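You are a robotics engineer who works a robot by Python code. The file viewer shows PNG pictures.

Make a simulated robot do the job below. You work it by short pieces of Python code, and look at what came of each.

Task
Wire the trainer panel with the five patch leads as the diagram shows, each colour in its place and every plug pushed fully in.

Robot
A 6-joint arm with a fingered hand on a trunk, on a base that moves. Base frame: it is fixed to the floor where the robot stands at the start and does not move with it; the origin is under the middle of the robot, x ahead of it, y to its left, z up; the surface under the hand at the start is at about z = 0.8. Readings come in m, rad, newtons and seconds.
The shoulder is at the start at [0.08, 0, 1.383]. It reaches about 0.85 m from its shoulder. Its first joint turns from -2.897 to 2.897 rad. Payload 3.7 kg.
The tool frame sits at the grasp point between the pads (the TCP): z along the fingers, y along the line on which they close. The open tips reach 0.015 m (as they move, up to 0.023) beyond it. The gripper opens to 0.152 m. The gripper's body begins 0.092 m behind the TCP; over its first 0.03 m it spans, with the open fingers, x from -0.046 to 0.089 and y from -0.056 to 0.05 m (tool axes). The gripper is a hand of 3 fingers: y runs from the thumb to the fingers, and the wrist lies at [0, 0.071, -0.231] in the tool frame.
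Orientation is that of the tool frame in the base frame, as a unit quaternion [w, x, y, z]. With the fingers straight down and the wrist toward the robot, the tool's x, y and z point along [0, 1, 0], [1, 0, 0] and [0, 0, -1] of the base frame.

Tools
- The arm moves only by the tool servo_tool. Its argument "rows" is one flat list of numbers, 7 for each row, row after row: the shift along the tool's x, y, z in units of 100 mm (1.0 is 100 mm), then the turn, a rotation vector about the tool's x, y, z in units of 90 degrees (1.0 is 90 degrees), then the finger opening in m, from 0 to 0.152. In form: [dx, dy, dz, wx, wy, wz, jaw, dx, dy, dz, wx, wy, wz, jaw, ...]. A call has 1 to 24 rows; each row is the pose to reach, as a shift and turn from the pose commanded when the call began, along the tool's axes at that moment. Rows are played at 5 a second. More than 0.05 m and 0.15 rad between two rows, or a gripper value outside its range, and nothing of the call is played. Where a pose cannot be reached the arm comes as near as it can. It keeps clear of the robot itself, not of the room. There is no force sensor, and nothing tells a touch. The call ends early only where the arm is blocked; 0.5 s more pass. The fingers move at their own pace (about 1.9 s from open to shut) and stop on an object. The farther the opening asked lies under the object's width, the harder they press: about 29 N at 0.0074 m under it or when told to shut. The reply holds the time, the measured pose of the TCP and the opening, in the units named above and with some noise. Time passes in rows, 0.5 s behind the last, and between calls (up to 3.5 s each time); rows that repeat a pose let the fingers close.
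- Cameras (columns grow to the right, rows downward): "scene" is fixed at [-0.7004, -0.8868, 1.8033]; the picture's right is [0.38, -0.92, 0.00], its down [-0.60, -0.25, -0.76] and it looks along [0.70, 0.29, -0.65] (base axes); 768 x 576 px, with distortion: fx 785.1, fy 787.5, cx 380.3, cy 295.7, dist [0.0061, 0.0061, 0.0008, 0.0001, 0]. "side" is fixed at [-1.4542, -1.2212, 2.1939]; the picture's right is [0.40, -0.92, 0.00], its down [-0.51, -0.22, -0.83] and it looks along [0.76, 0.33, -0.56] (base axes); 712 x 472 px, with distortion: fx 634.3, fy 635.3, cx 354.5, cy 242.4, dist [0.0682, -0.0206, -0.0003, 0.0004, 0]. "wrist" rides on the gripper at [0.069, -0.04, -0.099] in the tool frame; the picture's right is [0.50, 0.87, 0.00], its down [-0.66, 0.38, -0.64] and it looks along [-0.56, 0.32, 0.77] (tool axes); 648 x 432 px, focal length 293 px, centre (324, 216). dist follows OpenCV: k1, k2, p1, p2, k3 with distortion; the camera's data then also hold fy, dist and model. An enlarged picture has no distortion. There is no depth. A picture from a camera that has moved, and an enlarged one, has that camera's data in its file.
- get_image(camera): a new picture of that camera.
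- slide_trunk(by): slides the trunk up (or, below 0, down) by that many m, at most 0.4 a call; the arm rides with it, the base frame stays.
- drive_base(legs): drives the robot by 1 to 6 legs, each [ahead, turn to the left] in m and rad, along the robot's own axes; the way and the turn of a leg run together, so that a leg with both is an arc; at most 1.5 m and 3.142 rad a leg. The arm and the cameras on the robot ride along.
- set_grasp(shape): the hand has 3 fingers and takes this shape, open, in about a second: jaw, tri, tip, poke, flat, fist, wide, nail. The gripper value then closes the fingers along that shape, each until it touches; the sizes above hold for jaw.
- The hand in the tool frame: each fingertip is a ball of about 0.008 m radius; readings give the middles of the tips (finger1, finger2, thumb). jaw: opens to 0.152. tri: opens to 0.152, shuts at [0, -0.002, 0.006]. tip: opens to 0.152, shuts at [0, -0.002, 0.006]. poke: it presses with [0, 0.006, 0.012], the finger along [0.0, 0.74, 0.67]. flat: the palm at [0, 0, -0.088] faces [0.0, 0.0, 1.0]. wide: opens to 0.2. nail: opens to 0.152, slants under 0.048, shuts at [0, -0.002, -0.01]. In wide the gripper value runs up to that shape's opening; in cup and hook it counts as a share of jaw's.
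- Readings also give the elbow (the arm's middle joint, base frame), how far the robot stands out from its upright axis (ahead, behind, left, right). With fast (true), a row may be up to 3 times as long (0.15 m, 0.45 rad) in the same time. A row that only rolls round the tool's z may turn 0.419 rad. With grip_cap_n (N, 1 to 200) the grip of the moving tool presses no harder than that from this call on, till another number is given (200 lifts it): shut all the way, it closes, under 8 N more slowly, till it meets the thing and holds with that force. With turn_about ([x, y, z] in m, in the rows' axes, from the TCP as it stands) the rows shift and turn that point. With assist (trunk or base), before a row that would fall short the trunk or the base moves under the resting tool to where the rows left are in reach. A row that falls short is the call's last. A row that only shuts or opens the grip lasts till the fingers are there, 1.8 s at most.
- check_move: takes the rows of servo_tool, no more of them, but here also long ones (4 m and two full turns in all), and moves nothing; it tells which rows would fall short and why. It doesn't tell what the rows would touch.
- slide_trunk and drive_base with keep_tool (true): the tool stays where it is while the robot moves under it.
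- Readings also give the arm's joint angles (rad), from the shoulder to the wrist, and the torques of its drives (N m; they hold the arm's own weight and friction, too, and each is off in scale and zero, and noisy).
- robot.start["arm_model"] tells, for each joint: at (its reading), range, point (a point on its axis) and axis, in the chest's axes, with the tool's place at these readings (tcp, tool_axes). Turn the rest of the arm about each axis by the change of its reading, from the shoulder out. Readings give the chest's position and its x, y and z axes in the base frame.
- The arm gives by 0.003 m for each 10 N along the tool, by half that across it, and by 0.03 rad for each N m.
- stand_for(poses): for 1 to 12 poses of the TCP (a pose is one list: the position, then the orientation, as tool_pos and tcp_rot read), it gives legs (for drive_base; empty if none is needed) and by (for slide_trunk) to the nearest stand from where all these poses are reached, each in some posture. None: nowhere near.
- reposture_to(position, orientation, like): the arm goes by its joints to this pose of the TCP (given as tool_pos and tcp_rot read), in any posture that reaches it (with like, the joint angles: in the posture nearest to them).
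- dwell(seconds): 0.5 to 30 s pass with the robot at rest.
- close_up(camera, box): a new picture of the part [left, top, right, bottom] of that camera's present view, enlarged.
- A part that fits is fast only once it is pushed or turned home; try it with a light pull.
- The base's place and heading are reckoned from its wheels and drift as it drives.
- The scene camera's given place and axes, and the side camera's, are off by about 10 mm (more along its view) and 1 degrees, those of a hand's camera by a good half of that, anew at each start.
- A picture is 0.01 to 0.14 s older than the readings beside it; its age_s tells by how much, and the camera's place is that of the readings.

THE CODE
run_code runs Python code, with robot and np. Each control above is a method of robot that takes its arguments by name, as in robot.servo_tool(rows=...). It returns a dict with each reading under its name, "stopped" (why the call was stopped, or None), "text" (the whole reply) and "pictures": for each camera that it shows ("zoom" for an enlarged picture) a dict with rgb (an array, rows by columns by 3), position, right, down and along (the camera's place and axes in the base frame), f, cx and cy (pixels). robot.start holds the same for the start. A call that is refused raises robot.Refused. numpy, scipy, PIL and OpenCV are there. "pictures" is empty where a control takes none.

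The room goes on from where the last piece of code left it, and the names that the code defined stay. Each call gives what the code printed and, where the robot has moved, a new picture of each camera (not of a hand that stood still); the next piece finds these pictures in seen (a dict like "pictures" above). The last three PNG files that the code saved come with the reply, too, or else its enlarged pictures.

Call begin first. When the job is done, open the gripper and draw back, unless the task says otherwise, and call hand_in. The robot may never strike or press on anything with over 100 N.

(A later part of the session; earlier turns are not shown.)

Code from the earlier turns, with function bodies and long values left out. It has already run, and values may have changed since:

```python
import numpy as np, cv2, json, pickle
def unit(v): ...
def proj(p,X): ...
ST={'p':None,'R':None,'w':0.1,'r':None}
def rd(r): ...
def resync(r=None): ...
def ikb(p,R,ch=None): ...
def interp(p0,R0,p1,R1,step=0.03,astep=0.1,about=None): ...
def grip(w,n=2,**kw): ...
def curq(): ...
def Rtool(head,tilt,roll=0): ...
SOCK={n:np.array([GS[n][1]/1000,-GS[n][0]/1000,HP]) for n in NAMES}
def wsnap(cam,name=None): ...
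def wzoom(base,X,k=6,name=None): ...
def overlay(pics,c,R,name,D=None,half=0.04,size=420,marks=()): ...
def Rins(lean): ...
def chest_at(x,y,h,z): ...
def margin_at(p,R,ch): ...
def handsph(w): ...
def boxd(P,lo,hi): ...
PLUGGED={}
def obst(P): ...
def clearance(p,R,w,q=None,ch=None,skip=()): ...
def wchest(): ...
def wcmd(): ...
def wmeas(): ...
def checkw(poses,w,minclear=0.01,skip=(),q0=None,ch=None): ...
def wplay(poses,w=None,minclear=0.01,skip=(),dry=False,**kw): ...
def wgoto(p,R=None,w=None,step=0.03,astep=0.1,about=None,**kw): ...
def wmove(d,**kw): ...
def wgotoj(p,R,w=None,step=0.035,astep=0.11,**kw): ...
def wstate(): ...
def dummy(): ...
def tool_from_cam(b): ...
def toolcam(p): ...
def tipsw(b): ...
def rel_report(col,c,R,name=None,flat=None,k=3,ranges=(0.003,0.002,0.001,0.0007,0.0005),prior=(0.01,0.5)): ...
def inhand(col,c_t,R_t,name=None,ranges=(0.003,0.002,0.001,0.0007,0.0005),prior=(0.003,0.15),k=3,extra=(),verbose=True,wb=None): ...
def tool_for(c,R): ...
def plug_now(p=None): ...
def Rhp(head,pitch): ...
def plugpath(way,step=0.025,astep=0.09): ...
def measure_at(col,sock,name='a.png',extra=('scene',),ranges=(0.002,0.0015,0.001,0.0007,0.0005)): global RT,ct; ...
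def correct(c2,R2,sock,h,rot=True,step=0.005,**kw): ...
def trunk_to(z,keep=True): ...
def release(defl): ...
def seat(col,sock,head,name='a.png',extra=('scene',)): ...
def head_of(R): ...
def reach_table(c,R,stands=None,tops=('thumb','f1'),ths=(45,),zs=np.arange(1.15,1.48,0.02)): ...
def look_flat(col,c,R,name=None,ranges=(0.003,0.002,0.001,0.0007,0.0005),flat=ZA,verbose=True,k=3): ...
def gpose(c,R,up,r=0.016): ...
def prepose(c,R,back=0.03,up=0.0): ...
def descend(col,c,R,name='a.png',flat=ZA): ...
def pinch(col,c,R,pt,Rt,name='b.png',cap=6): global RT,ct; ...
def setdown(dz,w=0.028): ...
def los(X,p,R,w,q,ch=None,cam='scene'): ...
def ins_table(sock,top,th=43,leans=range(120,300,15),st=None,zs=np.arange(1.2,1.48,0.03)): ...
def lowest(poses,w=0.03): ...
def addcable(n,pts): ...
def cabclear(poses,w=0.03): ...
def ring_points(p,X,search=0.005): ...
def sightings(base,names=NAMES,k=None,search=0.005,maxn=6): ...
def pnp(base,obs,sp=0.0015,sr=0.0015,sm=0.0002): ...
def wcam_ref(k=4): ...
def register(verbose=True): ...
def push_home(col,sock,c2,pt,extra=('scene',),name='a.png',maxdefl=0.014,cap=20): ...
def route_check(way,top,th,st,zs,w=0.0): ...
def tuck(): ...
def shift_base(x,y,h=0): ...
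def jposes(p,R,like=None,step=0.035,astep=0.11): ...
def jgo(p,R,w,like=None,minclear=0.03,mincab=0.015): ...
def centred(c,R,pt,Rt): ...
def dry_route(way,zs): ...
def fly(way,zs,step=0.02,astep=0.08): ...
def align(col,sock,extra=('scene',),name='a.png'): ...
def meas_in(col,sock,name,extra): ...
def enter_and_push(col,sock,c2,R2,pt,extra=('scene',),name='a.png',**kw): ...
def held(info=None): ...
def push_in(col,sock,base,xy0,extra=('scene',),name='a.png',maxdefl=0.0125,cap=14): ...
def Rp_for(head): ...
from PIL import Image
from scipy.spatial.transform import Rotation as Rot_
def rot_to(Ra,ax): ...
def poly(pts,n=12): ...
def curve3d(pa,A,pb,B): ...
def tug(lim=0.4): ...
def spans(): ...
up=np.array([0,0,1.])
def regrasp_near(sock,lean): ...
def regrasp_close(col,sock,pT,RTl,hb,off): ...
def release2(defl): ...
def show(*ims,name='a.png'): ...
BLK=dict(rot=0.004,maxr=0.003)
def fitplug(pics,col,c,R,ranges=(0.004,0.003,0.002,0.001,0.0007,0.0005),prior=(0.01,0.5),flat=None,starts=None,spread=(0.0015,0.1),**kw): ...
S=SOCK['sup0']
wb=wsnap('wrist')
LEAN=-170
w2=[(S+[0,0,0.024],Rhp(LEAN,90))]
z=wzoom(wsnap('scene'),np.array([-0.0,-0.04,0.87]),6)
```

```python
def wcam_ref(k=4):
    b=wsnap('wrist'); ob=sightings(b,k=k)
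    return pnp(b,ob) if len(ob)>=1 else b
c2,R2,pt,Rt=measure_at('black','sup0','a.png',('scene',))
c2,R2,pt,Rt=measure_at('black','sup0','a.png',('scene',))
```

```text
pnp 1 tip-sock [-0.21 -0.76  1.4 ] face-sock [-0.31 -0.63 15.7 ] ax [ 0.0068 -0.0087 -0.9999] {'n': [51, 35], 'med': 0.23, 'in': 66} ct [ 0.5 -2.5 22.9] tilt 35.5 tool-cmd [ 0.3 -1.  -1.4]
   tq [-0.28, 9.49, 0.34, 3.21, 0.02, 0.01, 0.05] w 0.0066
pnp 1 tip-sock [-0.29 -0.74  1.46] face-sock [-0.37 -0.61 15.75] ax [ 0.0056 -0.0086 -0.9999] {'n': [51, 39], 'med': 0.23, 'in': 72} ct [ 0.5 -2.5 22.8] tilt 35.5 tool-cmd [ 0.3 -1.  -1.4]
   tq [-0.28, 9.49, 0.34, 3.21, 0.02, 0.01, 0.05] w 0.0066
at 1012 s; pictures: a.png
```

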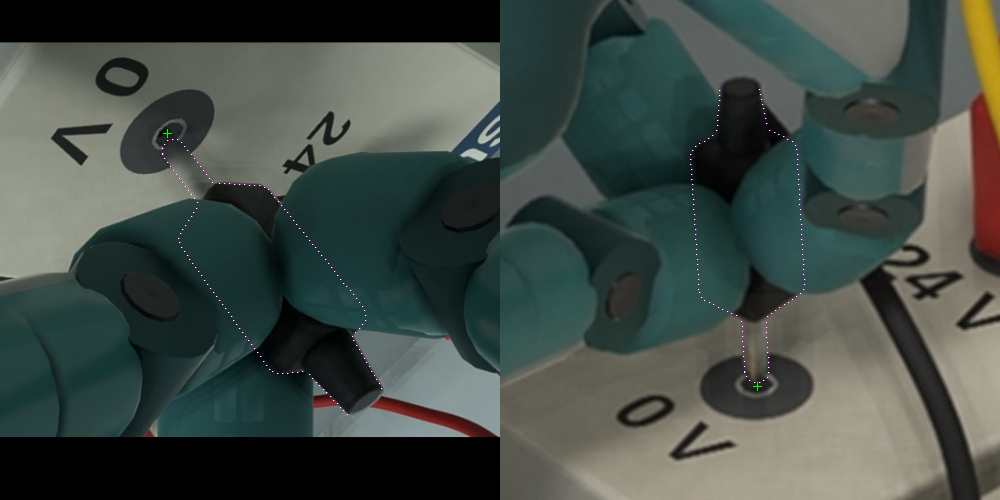

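```python
ok,c2,R2,pt,defl=enter_and_push('black','sup0',c2,R2,pt,cap=16,maxdefl=0.0095)
print(ok,defl)
```

```text
pnp 1 tip-sock [ 0.06  0.07 -2.21] face-sock [-0.19  0.26 12.09] ax [ 0.0172 -0.0139 -0.9998] {'n': [47, 28], 'med': 0.23, 'in': 61} ct [ 0.3 -2.2 23.1] tilt 34.9 tool-cmd [-0.2 -0.5 -1.1]
   tq [-0.35, 9.17, 0.18, 2.77, 0.14, 0.0, -0.03] w 0.0068
pnp 1 tip-sock [ 0.   -0.02 -3.82] face-sock [ 0.05  0.46 10.47] ax [-0.0036 -0.0334 -0.9994] {'n': [40, 26], 'med': 0.15, 'in': 59} ct [-0.1 -2.5 22.7] tilt 36.4 tool-cmd [0.4 0.2 0.1]
   tq [-0.09, 8.04, 0.18, 2.34, 0.18, -0.19, -0.07] w 0.007
pnp 2 tip-sock [ 0.02 -0.06 -6.32] face-sock [-0.08  0.22  7.98] ax [ 0.0069 -0.019  -0.9998] {'n': [34, 17], 'med': 0.12, 'in': 38} ct [-0.4 -1.7 23.6] tilt 35.6 tool-cmd [-0.6  0.5  0.9]
   tq [-0.6, 9.11, 0.49, 2.02, 0.15, -0.04, -0.03] w 0.007
pnp 3 tip-sock [ 0.02 -0.04 -7.52] face-sock [-0.05  0.09  6.78] ax [ 0.0049 -0.0085 -1.    ] {'n': [35, 15], 'med': 0.24, 'in': 38} ct [-0.  -1.7 23.2] tilt 35.7 tool-cmd [-0.7  0.3  2.3]
   tq [-0.05, 8.22, 0.37, 1.91, 0.11, -0.25, -0.05] w 0.007
pnp 1 tip-sock [-0.09 -0.12 -8.6 ] face-sock [0.14 0.18 5.7 ] ax [-0.0161 -0.0209 -0.9997] {'n': [36, 16], 'med': 0.14, 'in': 45} ct [ 0.1 -1.5 21.4] tilt 37.2 tool-cmd [0.1 0.4 2.6]
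   tq [-0.33, 7.92, 0.68, 0.61, 0.05, -0.12, -0.07] w 0.0063
pnp 2 tip-sock [-0.09 -0.1  -9.29] face-sock [0.12 0.11 5.01] ax [-0.0146 -0.0148 -0.9998] {'n': [39, 13], 'med': 0.11, 'in': 47} ct [ 0.1 -0.3 21.2] tilt 37.1 tool-cmd [-0.4  0.3  4.1]
   tq [-0.22, 6.58, 0.33, 0.63, 0.03, -0.19, -0.02] w 0.0066
pnp 3 tip-sock [ -0.09  -0.13 -12.02] face-sock [0.05 0.06 2.27] ax [-0.0096 -0.0134 -0.9999] {'n': [39, 15], 'med': 0.12, 'in': 45} ct [-0.1  1.1 20.9] tilt 36.7 tool-cmd [-1.6  0.3  3.2]
   tq [-0.46, 6.45, 0.38, 0.83, 0.04, -0.17, -0.02] w 0.0066
pnp 3 tip-sock [ -0.17  -0.17 -13.64] face-sock [0.06 0.06 0.66] ax [-0.0161 -0.0161 -0.9997] {'n': [37, 17], 'med': 0.16, 'in': 45} ct [-0.   0.9 20.6] tilt 37.2 tool-cmd [-1.8  0.2  4.5]
   tq [0.03, 7.1, -0.13, 0.19, 0.11, -0.05, -0.04] w 0.0066
pnp 2 tip-sock [ -0.09  -0.14 -13.79] face-sock [0.03 0.04 0.51] ax [-0.009  -0.0131 -0.9999] {'n': [42, 11], 'med': 0.25, 'in': 39} ct [-0.1  2.5 19.5] tilt 36.8 tool-cmd [-3.1  0.1  5.6]
   tq [0.19, 7.26, 0.24, 0.6, 0.0, 0.26, -0.04] w 0.0065
limit 0.0069979815053135
False 0.0069979815053135
at 1022 s; pictures: scene, wrist, side, a.png
```

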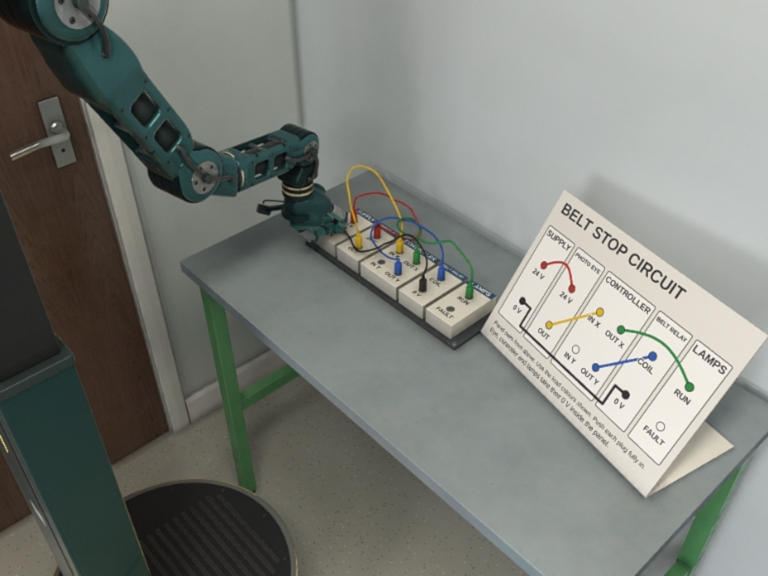

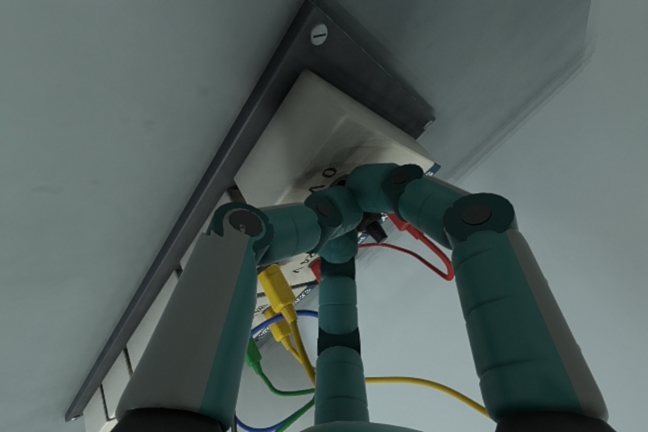

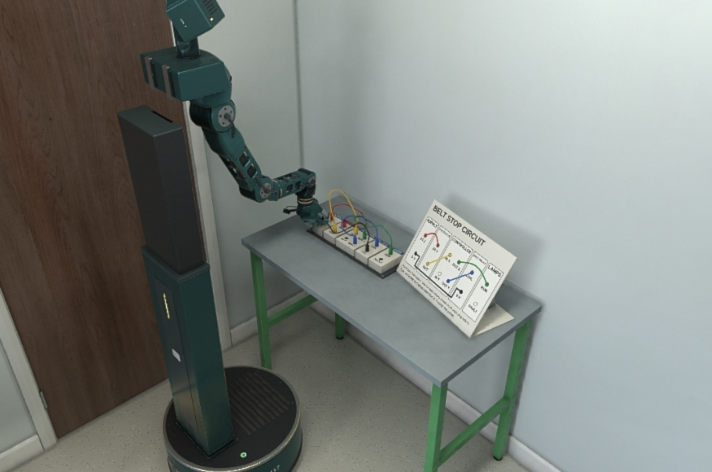

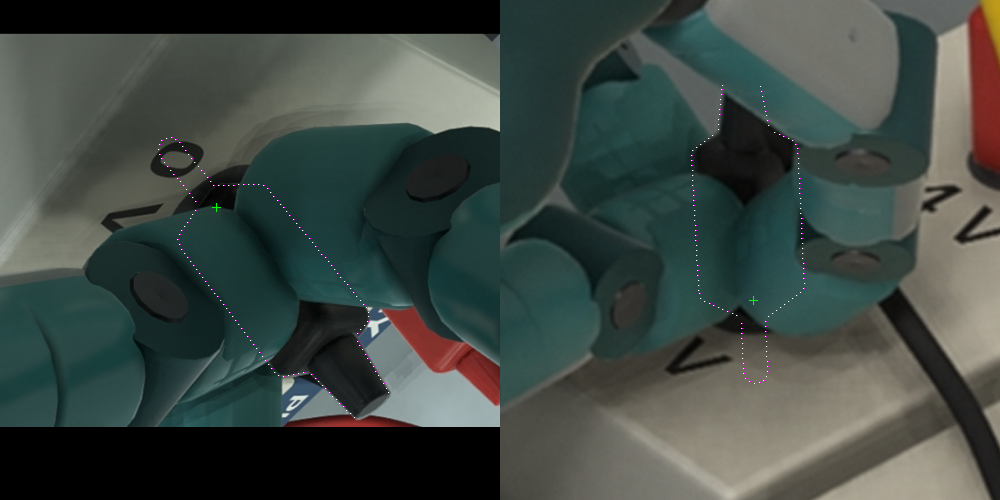

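```python
release2(defl); PLUGGED['sup0']='black'
z=wzoom(wsnap('scene'),np.array([-0.0,-0.04,0.87]),6); Image.fromarray(z['rgb']).save('b.png')
```

```text
at 1026 s; pictures: scene, wrist, side, b.png
```

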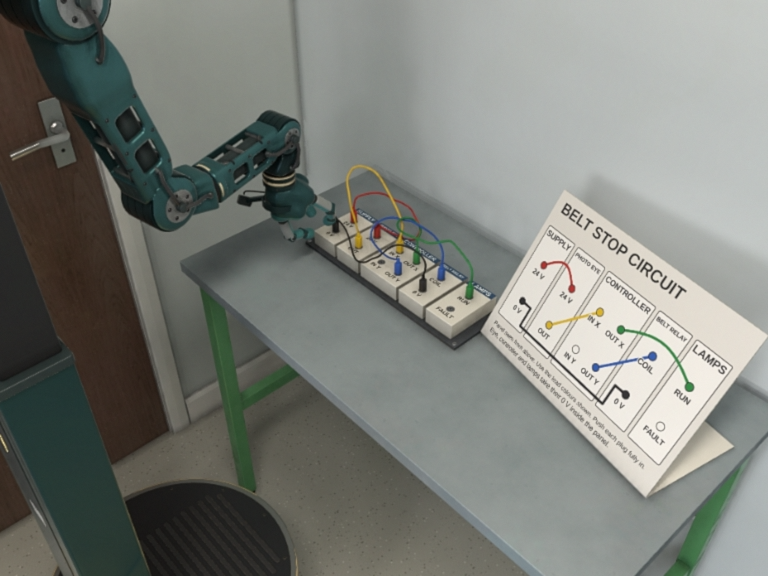

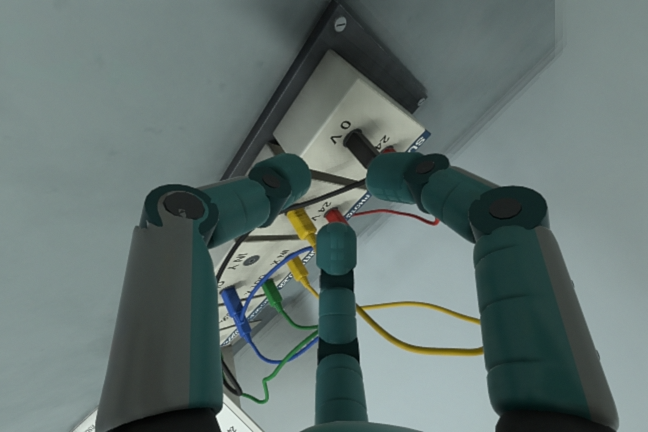

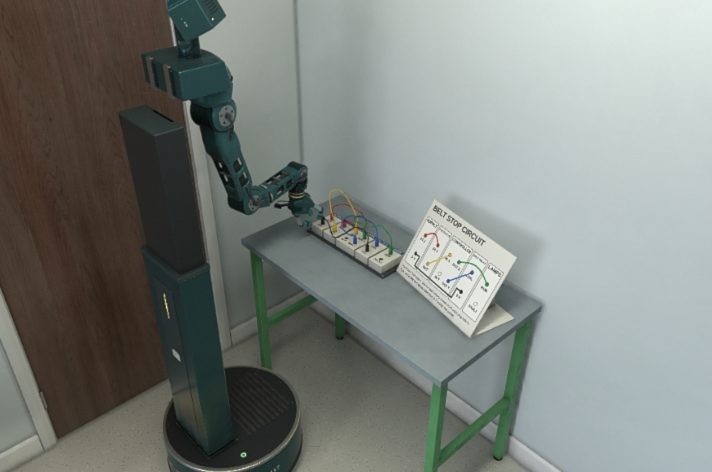

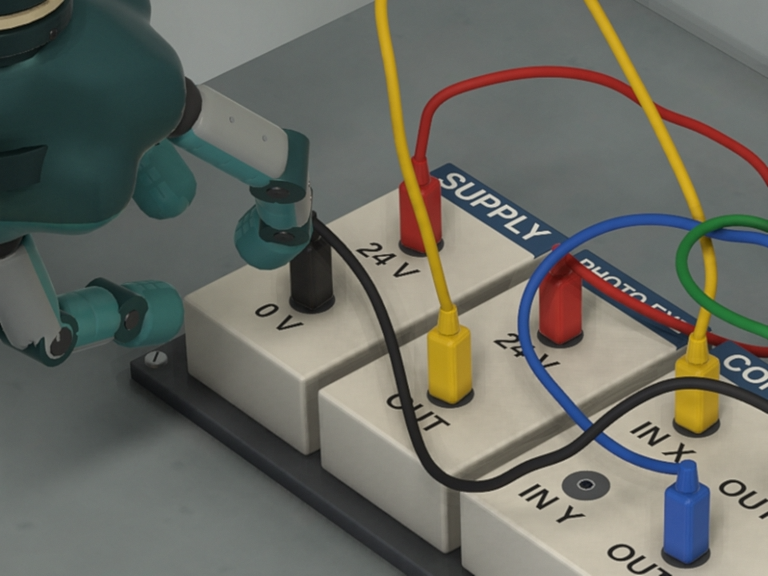

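```python
wmove([-0.05,0.01,0.03]); wgoto([-0.16,0.0,0.96],Rtool(10,52))
sb=wsnap('scene'); sd=wsnap('side')
order=['sup24','eye24','eyeout','inx','outx','run','outy','coil','sup0','r0']; tiles=[]
BLK.update(rot=0)
for s in order:
    S=SOCK[s]; col=PLUGGED[s]; zs_=wzoom(sb,S+[0,0,0.015],6); pics=[zs_,wzoom(sd,S+[0,0,0.015],6)]
    INSOCK[0]=S
    try: c2,R2,info=fitplug(pics,col,S+[0,0,0.0005],Rhp(-175,90),ranges=(0.0012,0.001,0.0007,0.0005),prior=(0.001,0.15),usepin=False,spread=(0.0002,0.05))
    finally: INSOCK[0]=None
    print(s,col,np.round((c2-S)*1000,2),np.round(R2[:,0],3),info)
    overlay([zs_],c2,R2,'t.png',size=300,half=0.028); tiles.append(np.array(Image.open('t.png').convert('RGB')))
Image.fromarray(np.vstack([np.hstack(tiles[:5]),np.hstack(tiles[5:])])).save('t.png')
Image.fromarray(wzoom(sb,np.array([0.025,-0.165,0.88]),3.5)['rgb']).resize((1152,864),Image.LANCZOS).save('a.png')
Image.fromarray(wzoom(sb,np.array([0.04,-0.6,0.92]),2.4)['rgb']).save('b.png')
```

```text
sup24 red [-0.01  0.    0.29] [-0.001  0.001 -1.   ] {'n': [96, 95], 'med': 0.22, 'in': 160}
eye24 red [0.   0.   0.38] [-0.011  0.008 -1.   ] {'n': [79, 100], 'med': 0.39, 'in': 117}
eyeout yellow [0.01 0.01 0.27] [-0.003 -0.006 -1.   ] {'n': [105, 104], 'med': 0.2, 'in': 198}
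inx yellow [0.02 0.01 0.16] [-0.005 -0.006 -1.   ] {'n': [98, 104], 'med': 0.29, 'in': 164}
outx green [-0.01  0.01  0.33] [ 0.001 -0.    -1.   ] {'n': [94, 101], 'med': 0.17, 'in': 174}
run green [ 0.03 -0.06  0.35] [-0.004  0.01  -1.   ] {'n': [101, 105], 'med': 0.34, 'in': 186}
outy blue [ 0.01 -0.04  0.62] [ 0.003  0.007 -1.   ] {'n': [98, 101], 'med': 0.35, 'in': 160}
coil blue [-0.   -0.01  0.69] [ 0.002  0.002 -1.   ] {'n': [102, 103], 'med': 0.29, 'in': 167}
sup0 black [ 0.02 -0.02 -1.81] [-0.009 -0.006 -1.   ] {'n': [106, 106], 'med': 0.18, 'in': 157}
r0 black [-0.01 -0.01 -2.5 ] [-0.01  -0.008 -1.   ] {'n': [101, 105], 'med': 0.33, 'in': 164}
at 1028 s; pictures: scene, wrist, side, t.png, a.png, b.png
```

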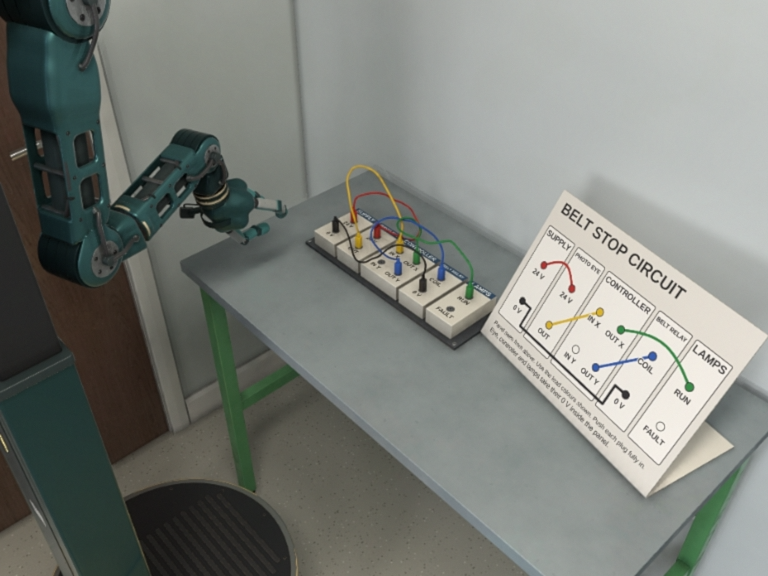

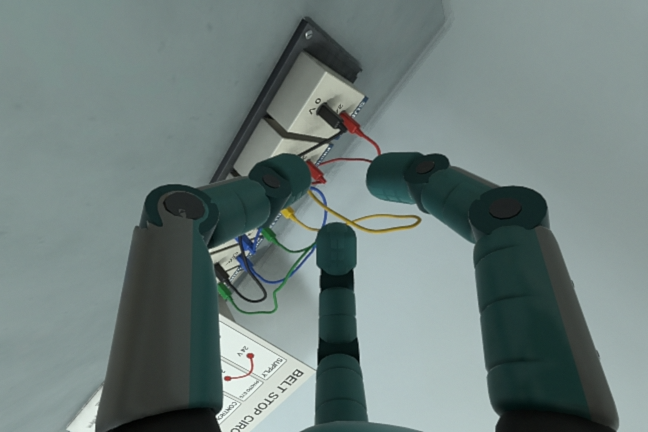

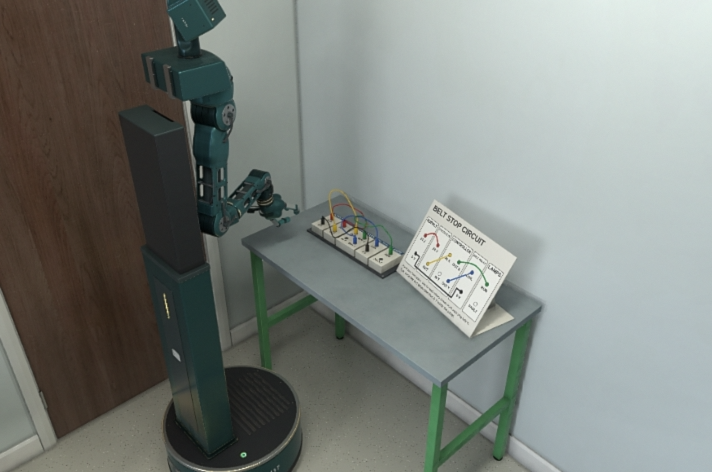

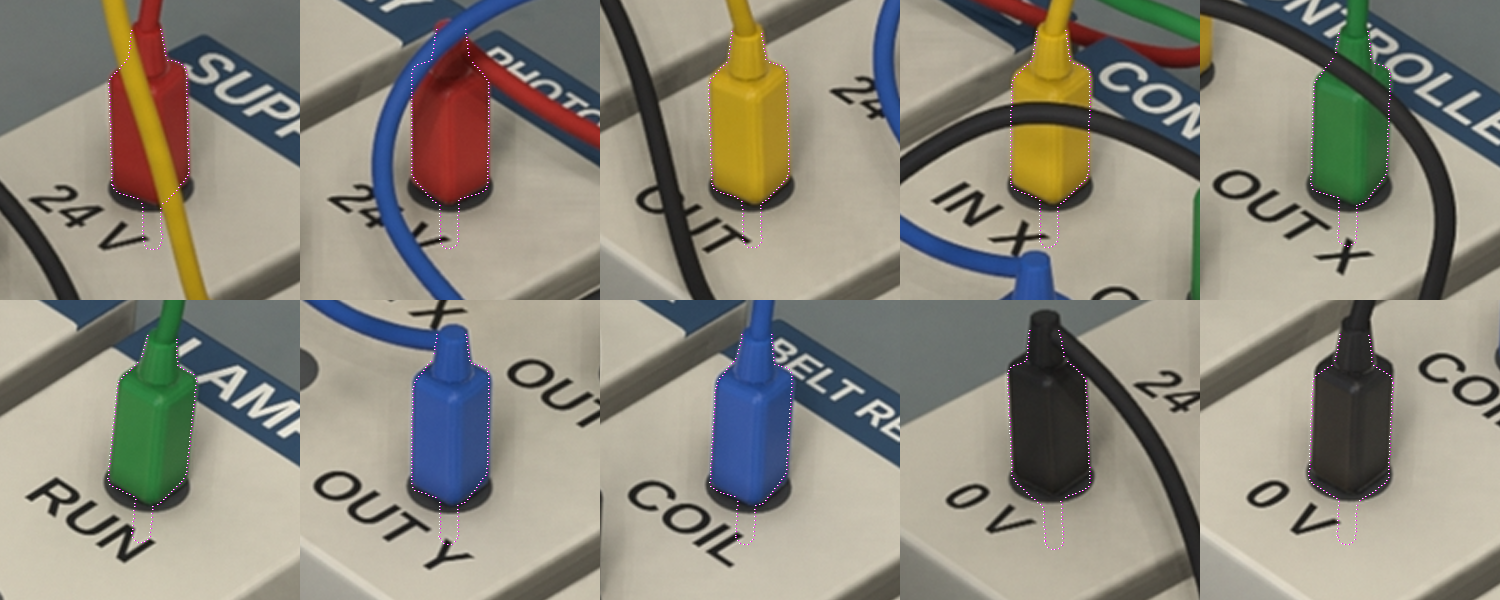

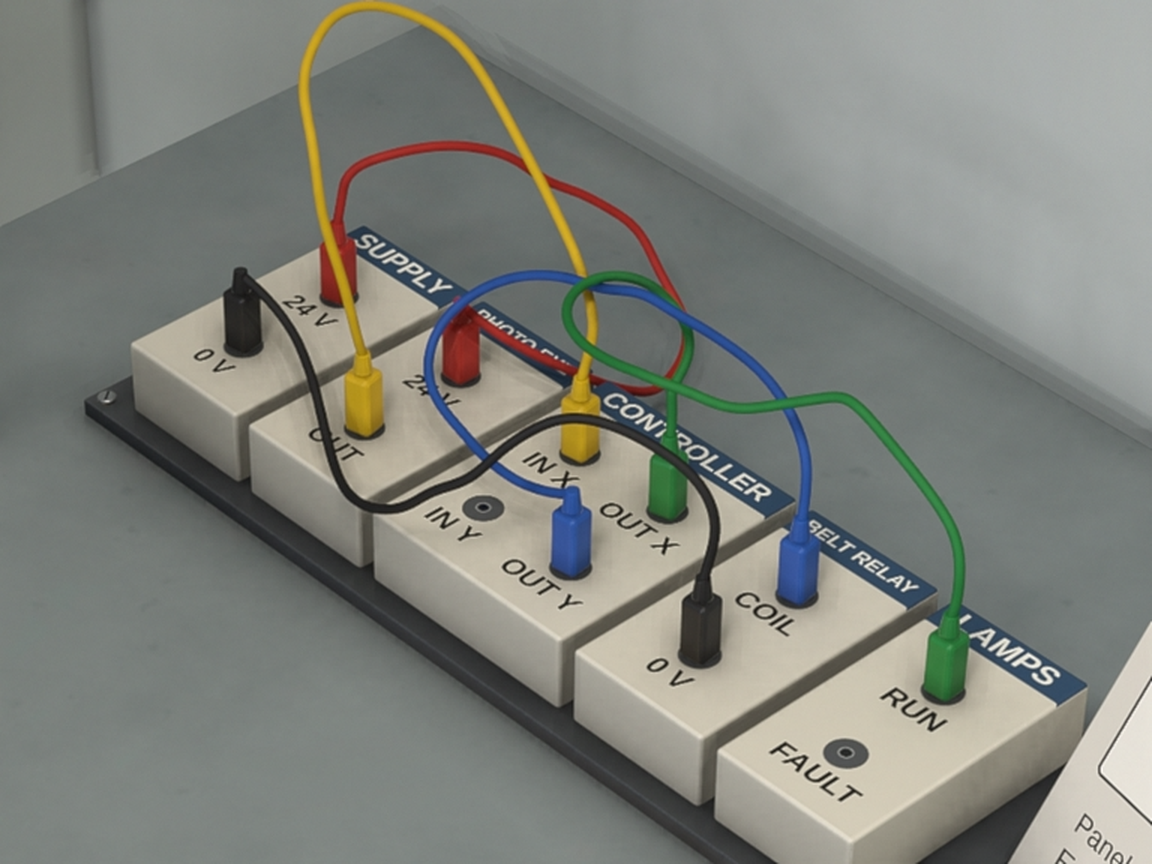

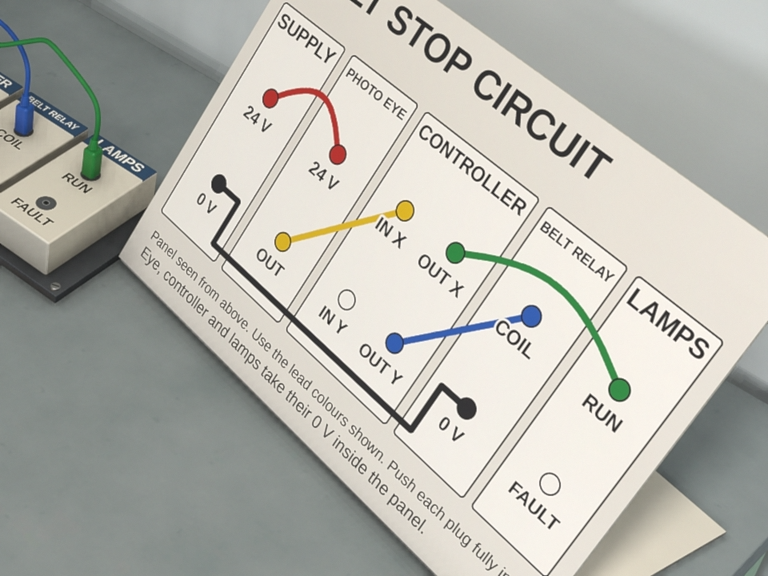

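```python
addcable('blk',[(0.0,-0.257,0.88),(0.0,-0.23,0.915),(-0.01,-0.18,0.905),(-0.03,-0.13,0.87),(-0.05,-0.10,0.85),(-0.02,-0.05,0.86),(0,0,0.88)])
camt=np.array([0.069,-0.04,-0.099]); best=None
for roll in range(-90,91,10):
    Rv=Rtool(0,65,roll); dz=(Rv@camt)[2]
    if best is None or dz<best[0]: best=(dz,roll)
print(best); Rv=Rtool(0,65,best[1]); pv=np.array([-0.115,-0.15,0.853-best[0]])
print(pv,pv+Rv@camt,[(np.round(a[0],1),round(float(a[1]),2)) for a in ikb(pv,Rv,wchest())])
p0,R0=wcmd(); P=interp(p0,R0,pv+[-0.02,0,0.06],Rv,0.03,0.1); print(checkw(P,0.03),cabclear(P,0.03))
P=interp(pv+[-0.02,0,0.06],Rv,pv,Rv,0.01,0.1); print(checkw(P,0.03,q0=checkw(interp(p0,R0,pv+[-0.02,0,0.06],Rv,0.03,0.1),0.03).get('q')),cabclear(P,0.03),lowest(P,0.03))
```

```text
(np.float64(-0.030444051966680086), -60)
[-0.115  -0.15    0.8834] [-0.2384 -0.1501  0.853 ] [(array([-0. , -0.3,  0. ,  1.5,  2.2,  0.7,  3. ]), -0.04), (array([-0. , -0.3,  0. ,  1.5, -1. , -0.7, -0.1]), 0.86)]
{'ok': True, 'margin': 0.45, 'slack': 0.18, 'jump': 0.12, 'clear': (0.0865, 'cam', 'table'), 'q': array([-0.0027, -0.4108,  0.    ,  1.8323, -0.8187, -0.8788, -0.3172])} (0.11, 'f1tip', 'blk')
{'ok': True, 'margin': 0.76, 'slack': 0.116, 'jump': 0.05, 'clear': (0.0265, 'cam', 'table'), 'q': array([-0.0015, -0.2899,  0.    ,  1.5076, -0.9691, -0.7496, -0.0996])} (0.065, 'f1tip', 'blk') 0.8282809150709693
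at 1028 s; pictures: none, as the robot has not moved
```

```python
wgoto(pv+[-0.02,0,0.06],Rv,w=0.03); wgoto(pv,Rv,w=0.03,step=0.015)
def level_tile(wb,S,size=300,half=0.014):
    z=wzoom(wb,S+[0,0,0.006],6)
    if z is None: return np.zeros((size,size,3),np.uint8)
    d=S-np.array(z['position']); d[2]=0; d=unit(d); r=np.array([d[1],-d[0],0]); u=np.linspace(-half,half,size)
    U,V=np.meshgrid(u,-u+0.007); X=S+U[...,None]*r+V[...,None]*up
    uv=np.array(proj(z,X.reshape(-1,3))).reshape(size,size,2).astype(np.float32)
    im=cv2.remap(z['rgb'],uv[...,0],uv[...,1],cv2.INTER_CUBIC)
    return (255*(im/255.)**0.7).astype(np.uint8)
wb=wsnap('wrist'); print(wb['position'])
tiles=[level_tile(wb,SOCK[s]) for s in order]
Image.fromarray(np.vstack([np.hstack(tiles[:5]),np.hstack(tiles[5:])])).save('a.png')
```

```text
STOP None 0.06510748848412762 0.4235514397598017
time_s: 1029.9
tool_pos: [0.3163, -0.2766, 0.9478]
tcp_rot: [0.466, 0.529, 0.694, 0.144]
width: 0.0314
shape: jaw
fingertips: [[0.0194, 0.0124, 0.006], [-0.021, 0.0113, 0.0064], [0.0, -0.0236, 0.0056]]
joint angles: [-0.227, -0.38, 0.0, 1.995, -0.473, -1.304, -0.175]
joint torques: [-0.65, 1.36, 0.66, 3.68, -0.53, 0.35, 0.05]
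elbow: [-0.0863, -0.1382, 1.1438]
out of reach, approached as far as the arm can: row 6 (row 6: the arm would meet the robot's body; short by 0.004 m and 0.017 rad)
joints allow a turn about the tool's z of: [2.094, 0.0]
trunk travel left (down, up): [-0.833, 0.007]
robot x, y, heading: [-0.0664, -0.1227, -0.393]
stands out: [0.44, 0.268, 0.304, 0.304]
chest position: [-0.0672, -0.1218, 1.4732]
chest axes: [[0.9251, -0.3796, 0.0001], [0.3796, 0.9251, 0.0], [-0.0001, 0.0, 1.0]]
Traceback (most recent call last):
  File "code212", line 1, in <module>
    wgoto(pv+[-0.02,0,0.06],Rv,w=0.03); wgoto(pv,Rv,w=0.03,step=0.015)
    ~~~~~^^^^^^^^^^^^^^^^^^^^^^^^^^^^^
RuntimeError: move fell short
at 1030 s; pictures: scene, wrist, side
```

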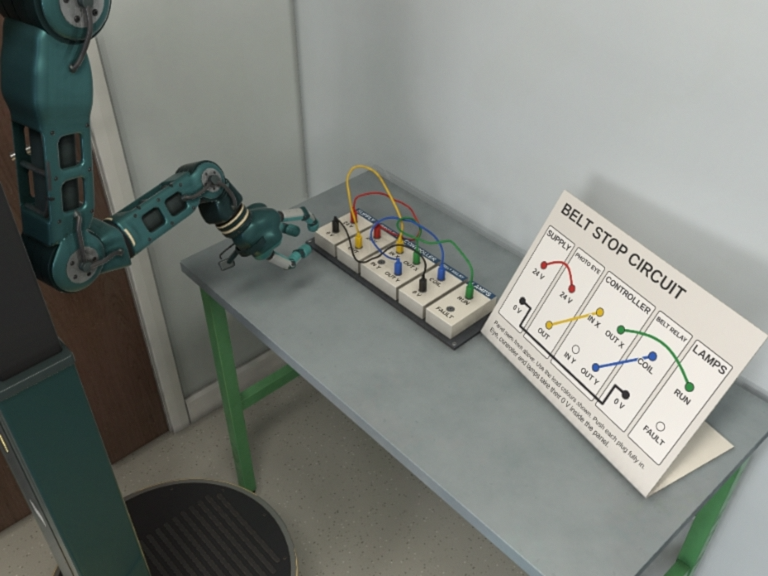

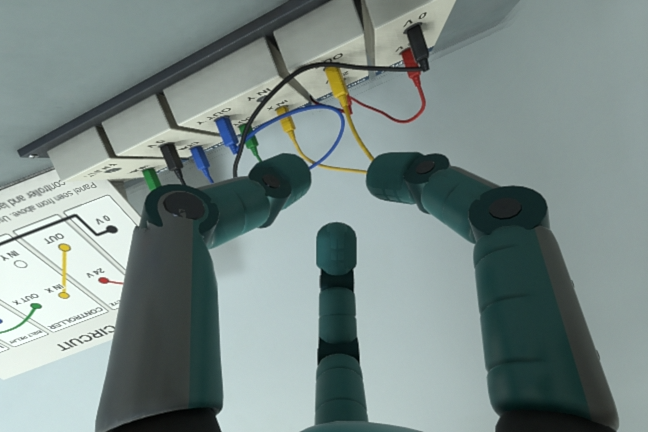

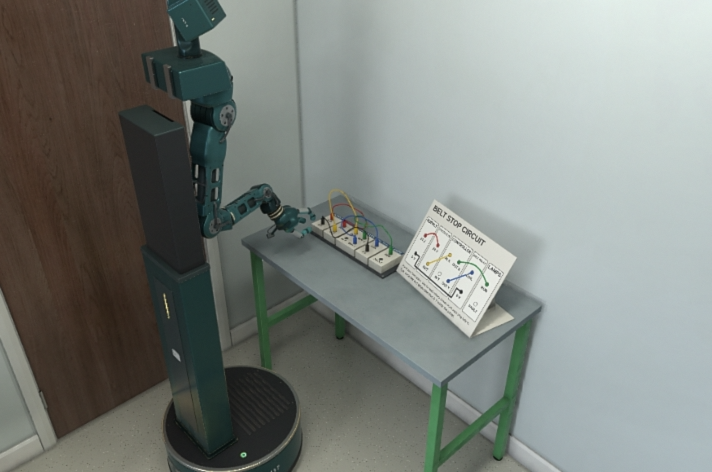

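```python
resync()
p0,R0=wcmd(); print(p0)
pv=np.array([-0.10,-0.16,0.8845]); mid=np.array([-0.115,-0.10,0.925]); Rm=Rot_.from_matrix(R0)
P=interp(p0,R0,mid,R0,0.015,0.1)+interp(mid,R0,pv,Rv,0.015,0.06)
q=curq(); qs=[]
for pp,RR in P:
    s=ikb(pp,RR,wchest()); q=min(s,key=lambda a:np.abs(a[0]-q).sum())[0]; qs.append(q[1])
print(np.round(qs,2),checkw(P,0.03),cabclear(P,0.03))
if min(qs[1:])>-0.36 and cabclear(P,0.03)[0]>0.025:
    wplay(P,0.03)
    def level_tile(wb,S,size=300,half=0.014):
        z=wzoom(wb,S+[0,0,0.006],6)
        if z is None: return np.zeros((size,size,3),np.uint8)
        d=S-np.array(z['position']); d[2]=0; d=unit(d); r=np.array([d[1],-d[0],0]); u=np.linspace(-half,half,size)
        U,V=np.meshgrid(u,-u+0.007); X=S+U[...,None]*r+V[...,None]*up
        uv=np.array(proj(z,X.reshape(-1,3))).reshape(size,size,2).astype(np.float32)
        im=cv2.remap(z['rgb'],uv[...,0],uv[...,1],cv2.INTER_CUBIC)
        return (255*(im/255.)**0.7).astype(np.uint8)
    wb=wsnap('wrist'); print(wb['position'])
    tiles=[level_tile(wb,SOCK[s]) for s in order]
    Image.fromarray(np.vstack([np.hstack(tiles[:5]),np.hstack(tiles[5:])])).save('a.png')
```

```text
[-0.1452 -0.0858  0.9478]
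[-0.35 -0.32 -0.29 -0.29 -0.29 -0.29 -0.28 -0.28 -0.27 -0.26 -0.25] {'ok': True, 'margin': 0.63, 'slack': 0.112, 'jump': 0.09, 'clear': (0.0275, 'cam', 'table'), 'q': array([ 0.0526, -0.2494,  0.    ,  1.4811, -0.9418, -0.7163, -0.1609])} (0.056, 'f1tip', 'blk')
[-0.2314 -0.1675  0.8559]
at 1033 s; pictures: scene, wrist, side, a.png
```

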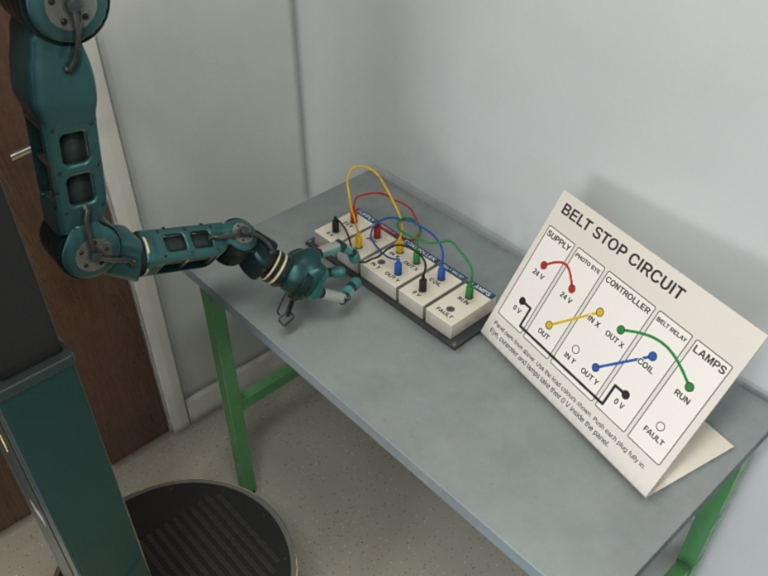

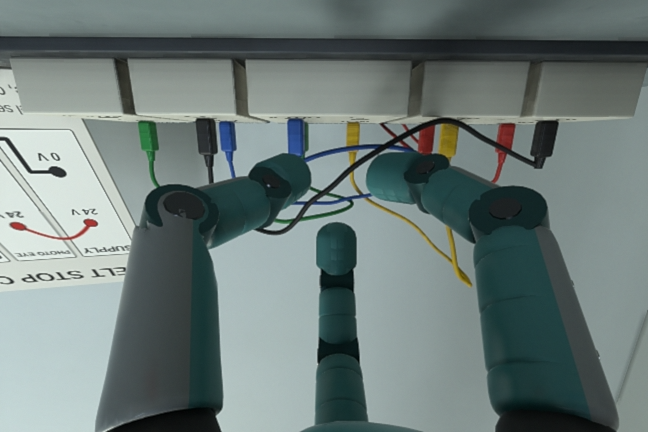

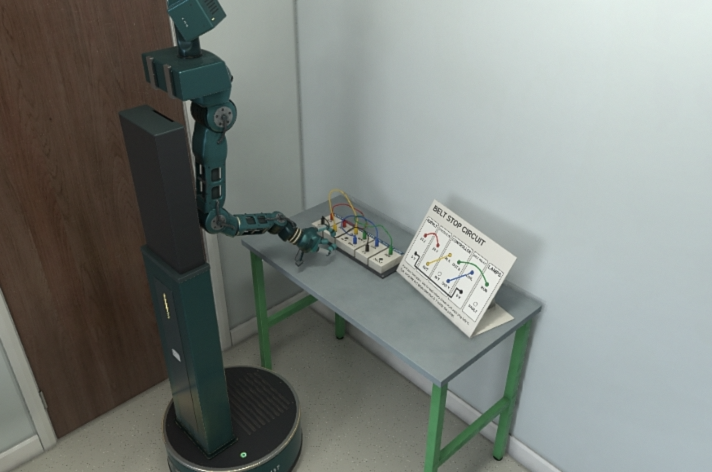

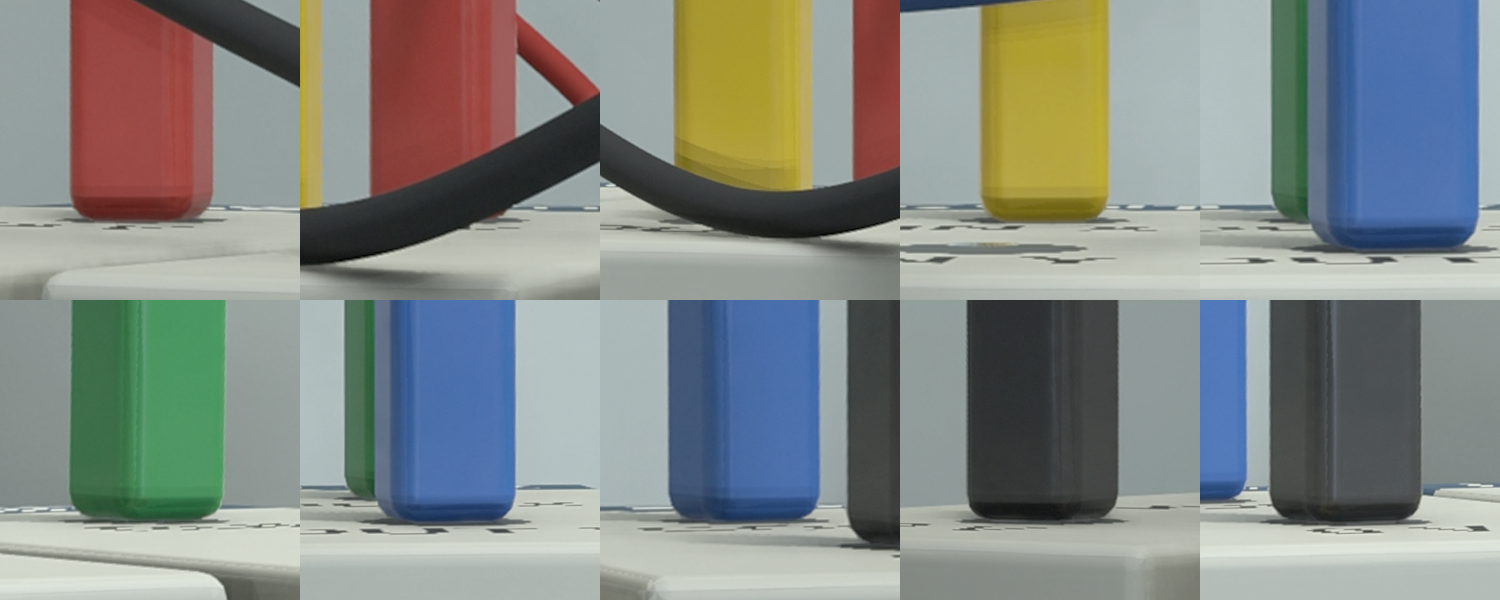

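```python
wgoto([-0.11,-0.2,0.94],Rtool(-5,55,-30),w=0.03,step=0.02)
wgoto([-0.13,-0.28,1.0],Rtool(-15,55),w=0.03,step=0.02)
tuck(); grip(0.12,6,grip_cap_n=20); rd(robot.dwell(seconds=3))
sb=wsnap('scene'); print(ST['r']['width'],wcmd()[0])
Image.fromarray(wzoom(sb,np.array([0.025,-0.165,0.88]),3.5)['rgb']).resize((1152,864),Image.LANCZOS).save('a.png')
```

```text
None resync
{'ok': True, 'margin': 0.16, 'slack': 0.153, 'jump': 0.06, 'clear': (0.1531, 'thdip', 'table'), 'q': array([ 1.3504,  0.3001,  0.    ,  1.6999,  0.    , -1.85  , -0.0004])} (0.149, 'f1tip', 'blk')
0.1172 [-0.363  -0.5905  1.0157]
at 1046 s; pictures: scene, wrist, side, a.png
```

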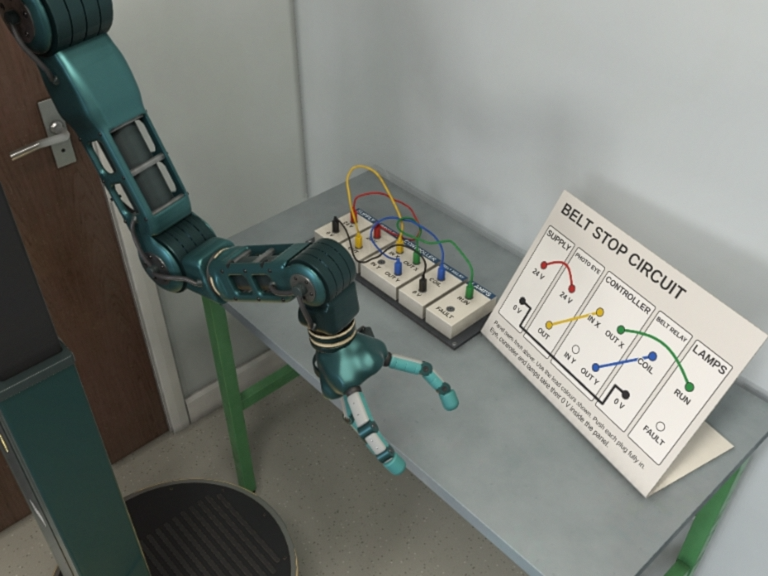

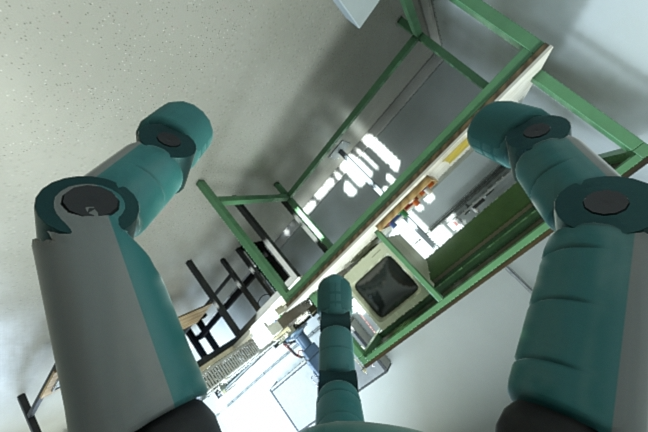

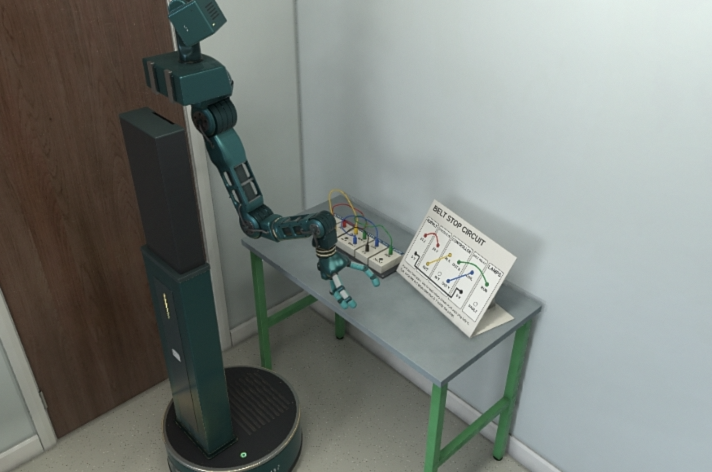

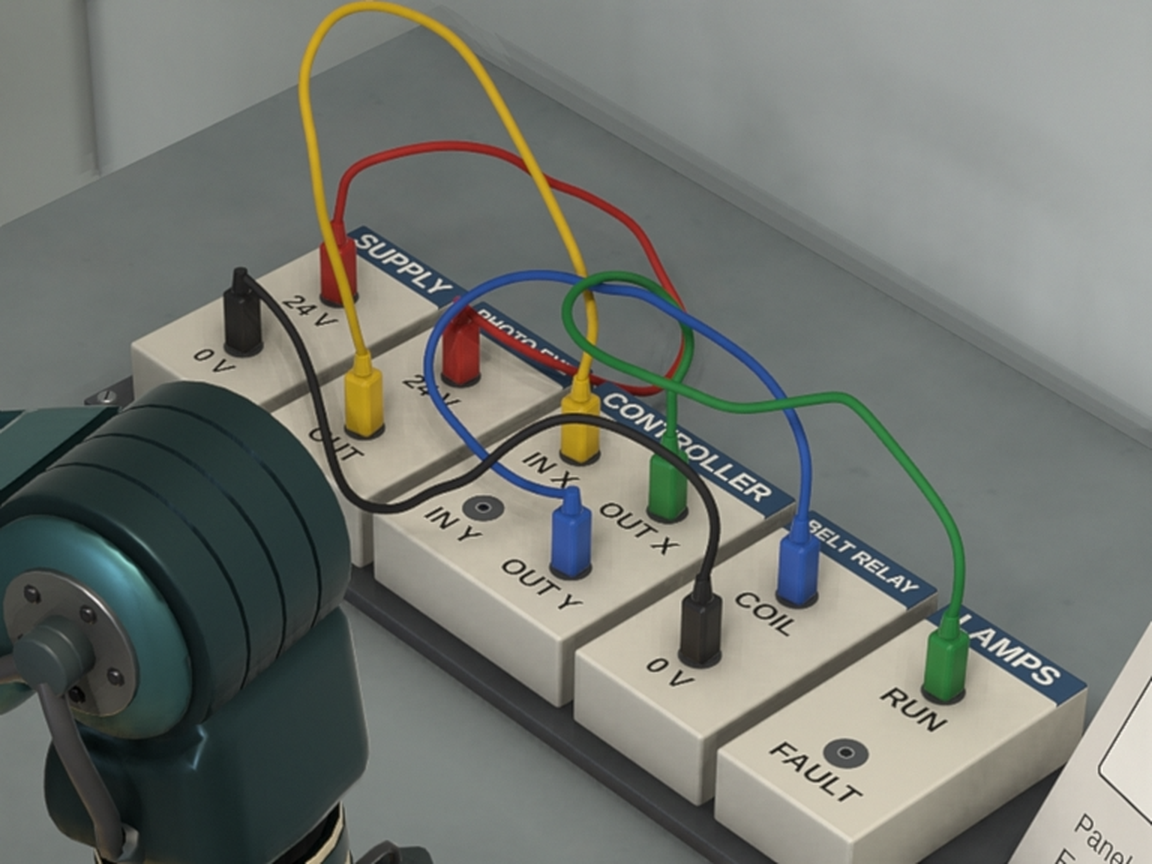

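Request:
hand_in()

```text
Handed in.
```

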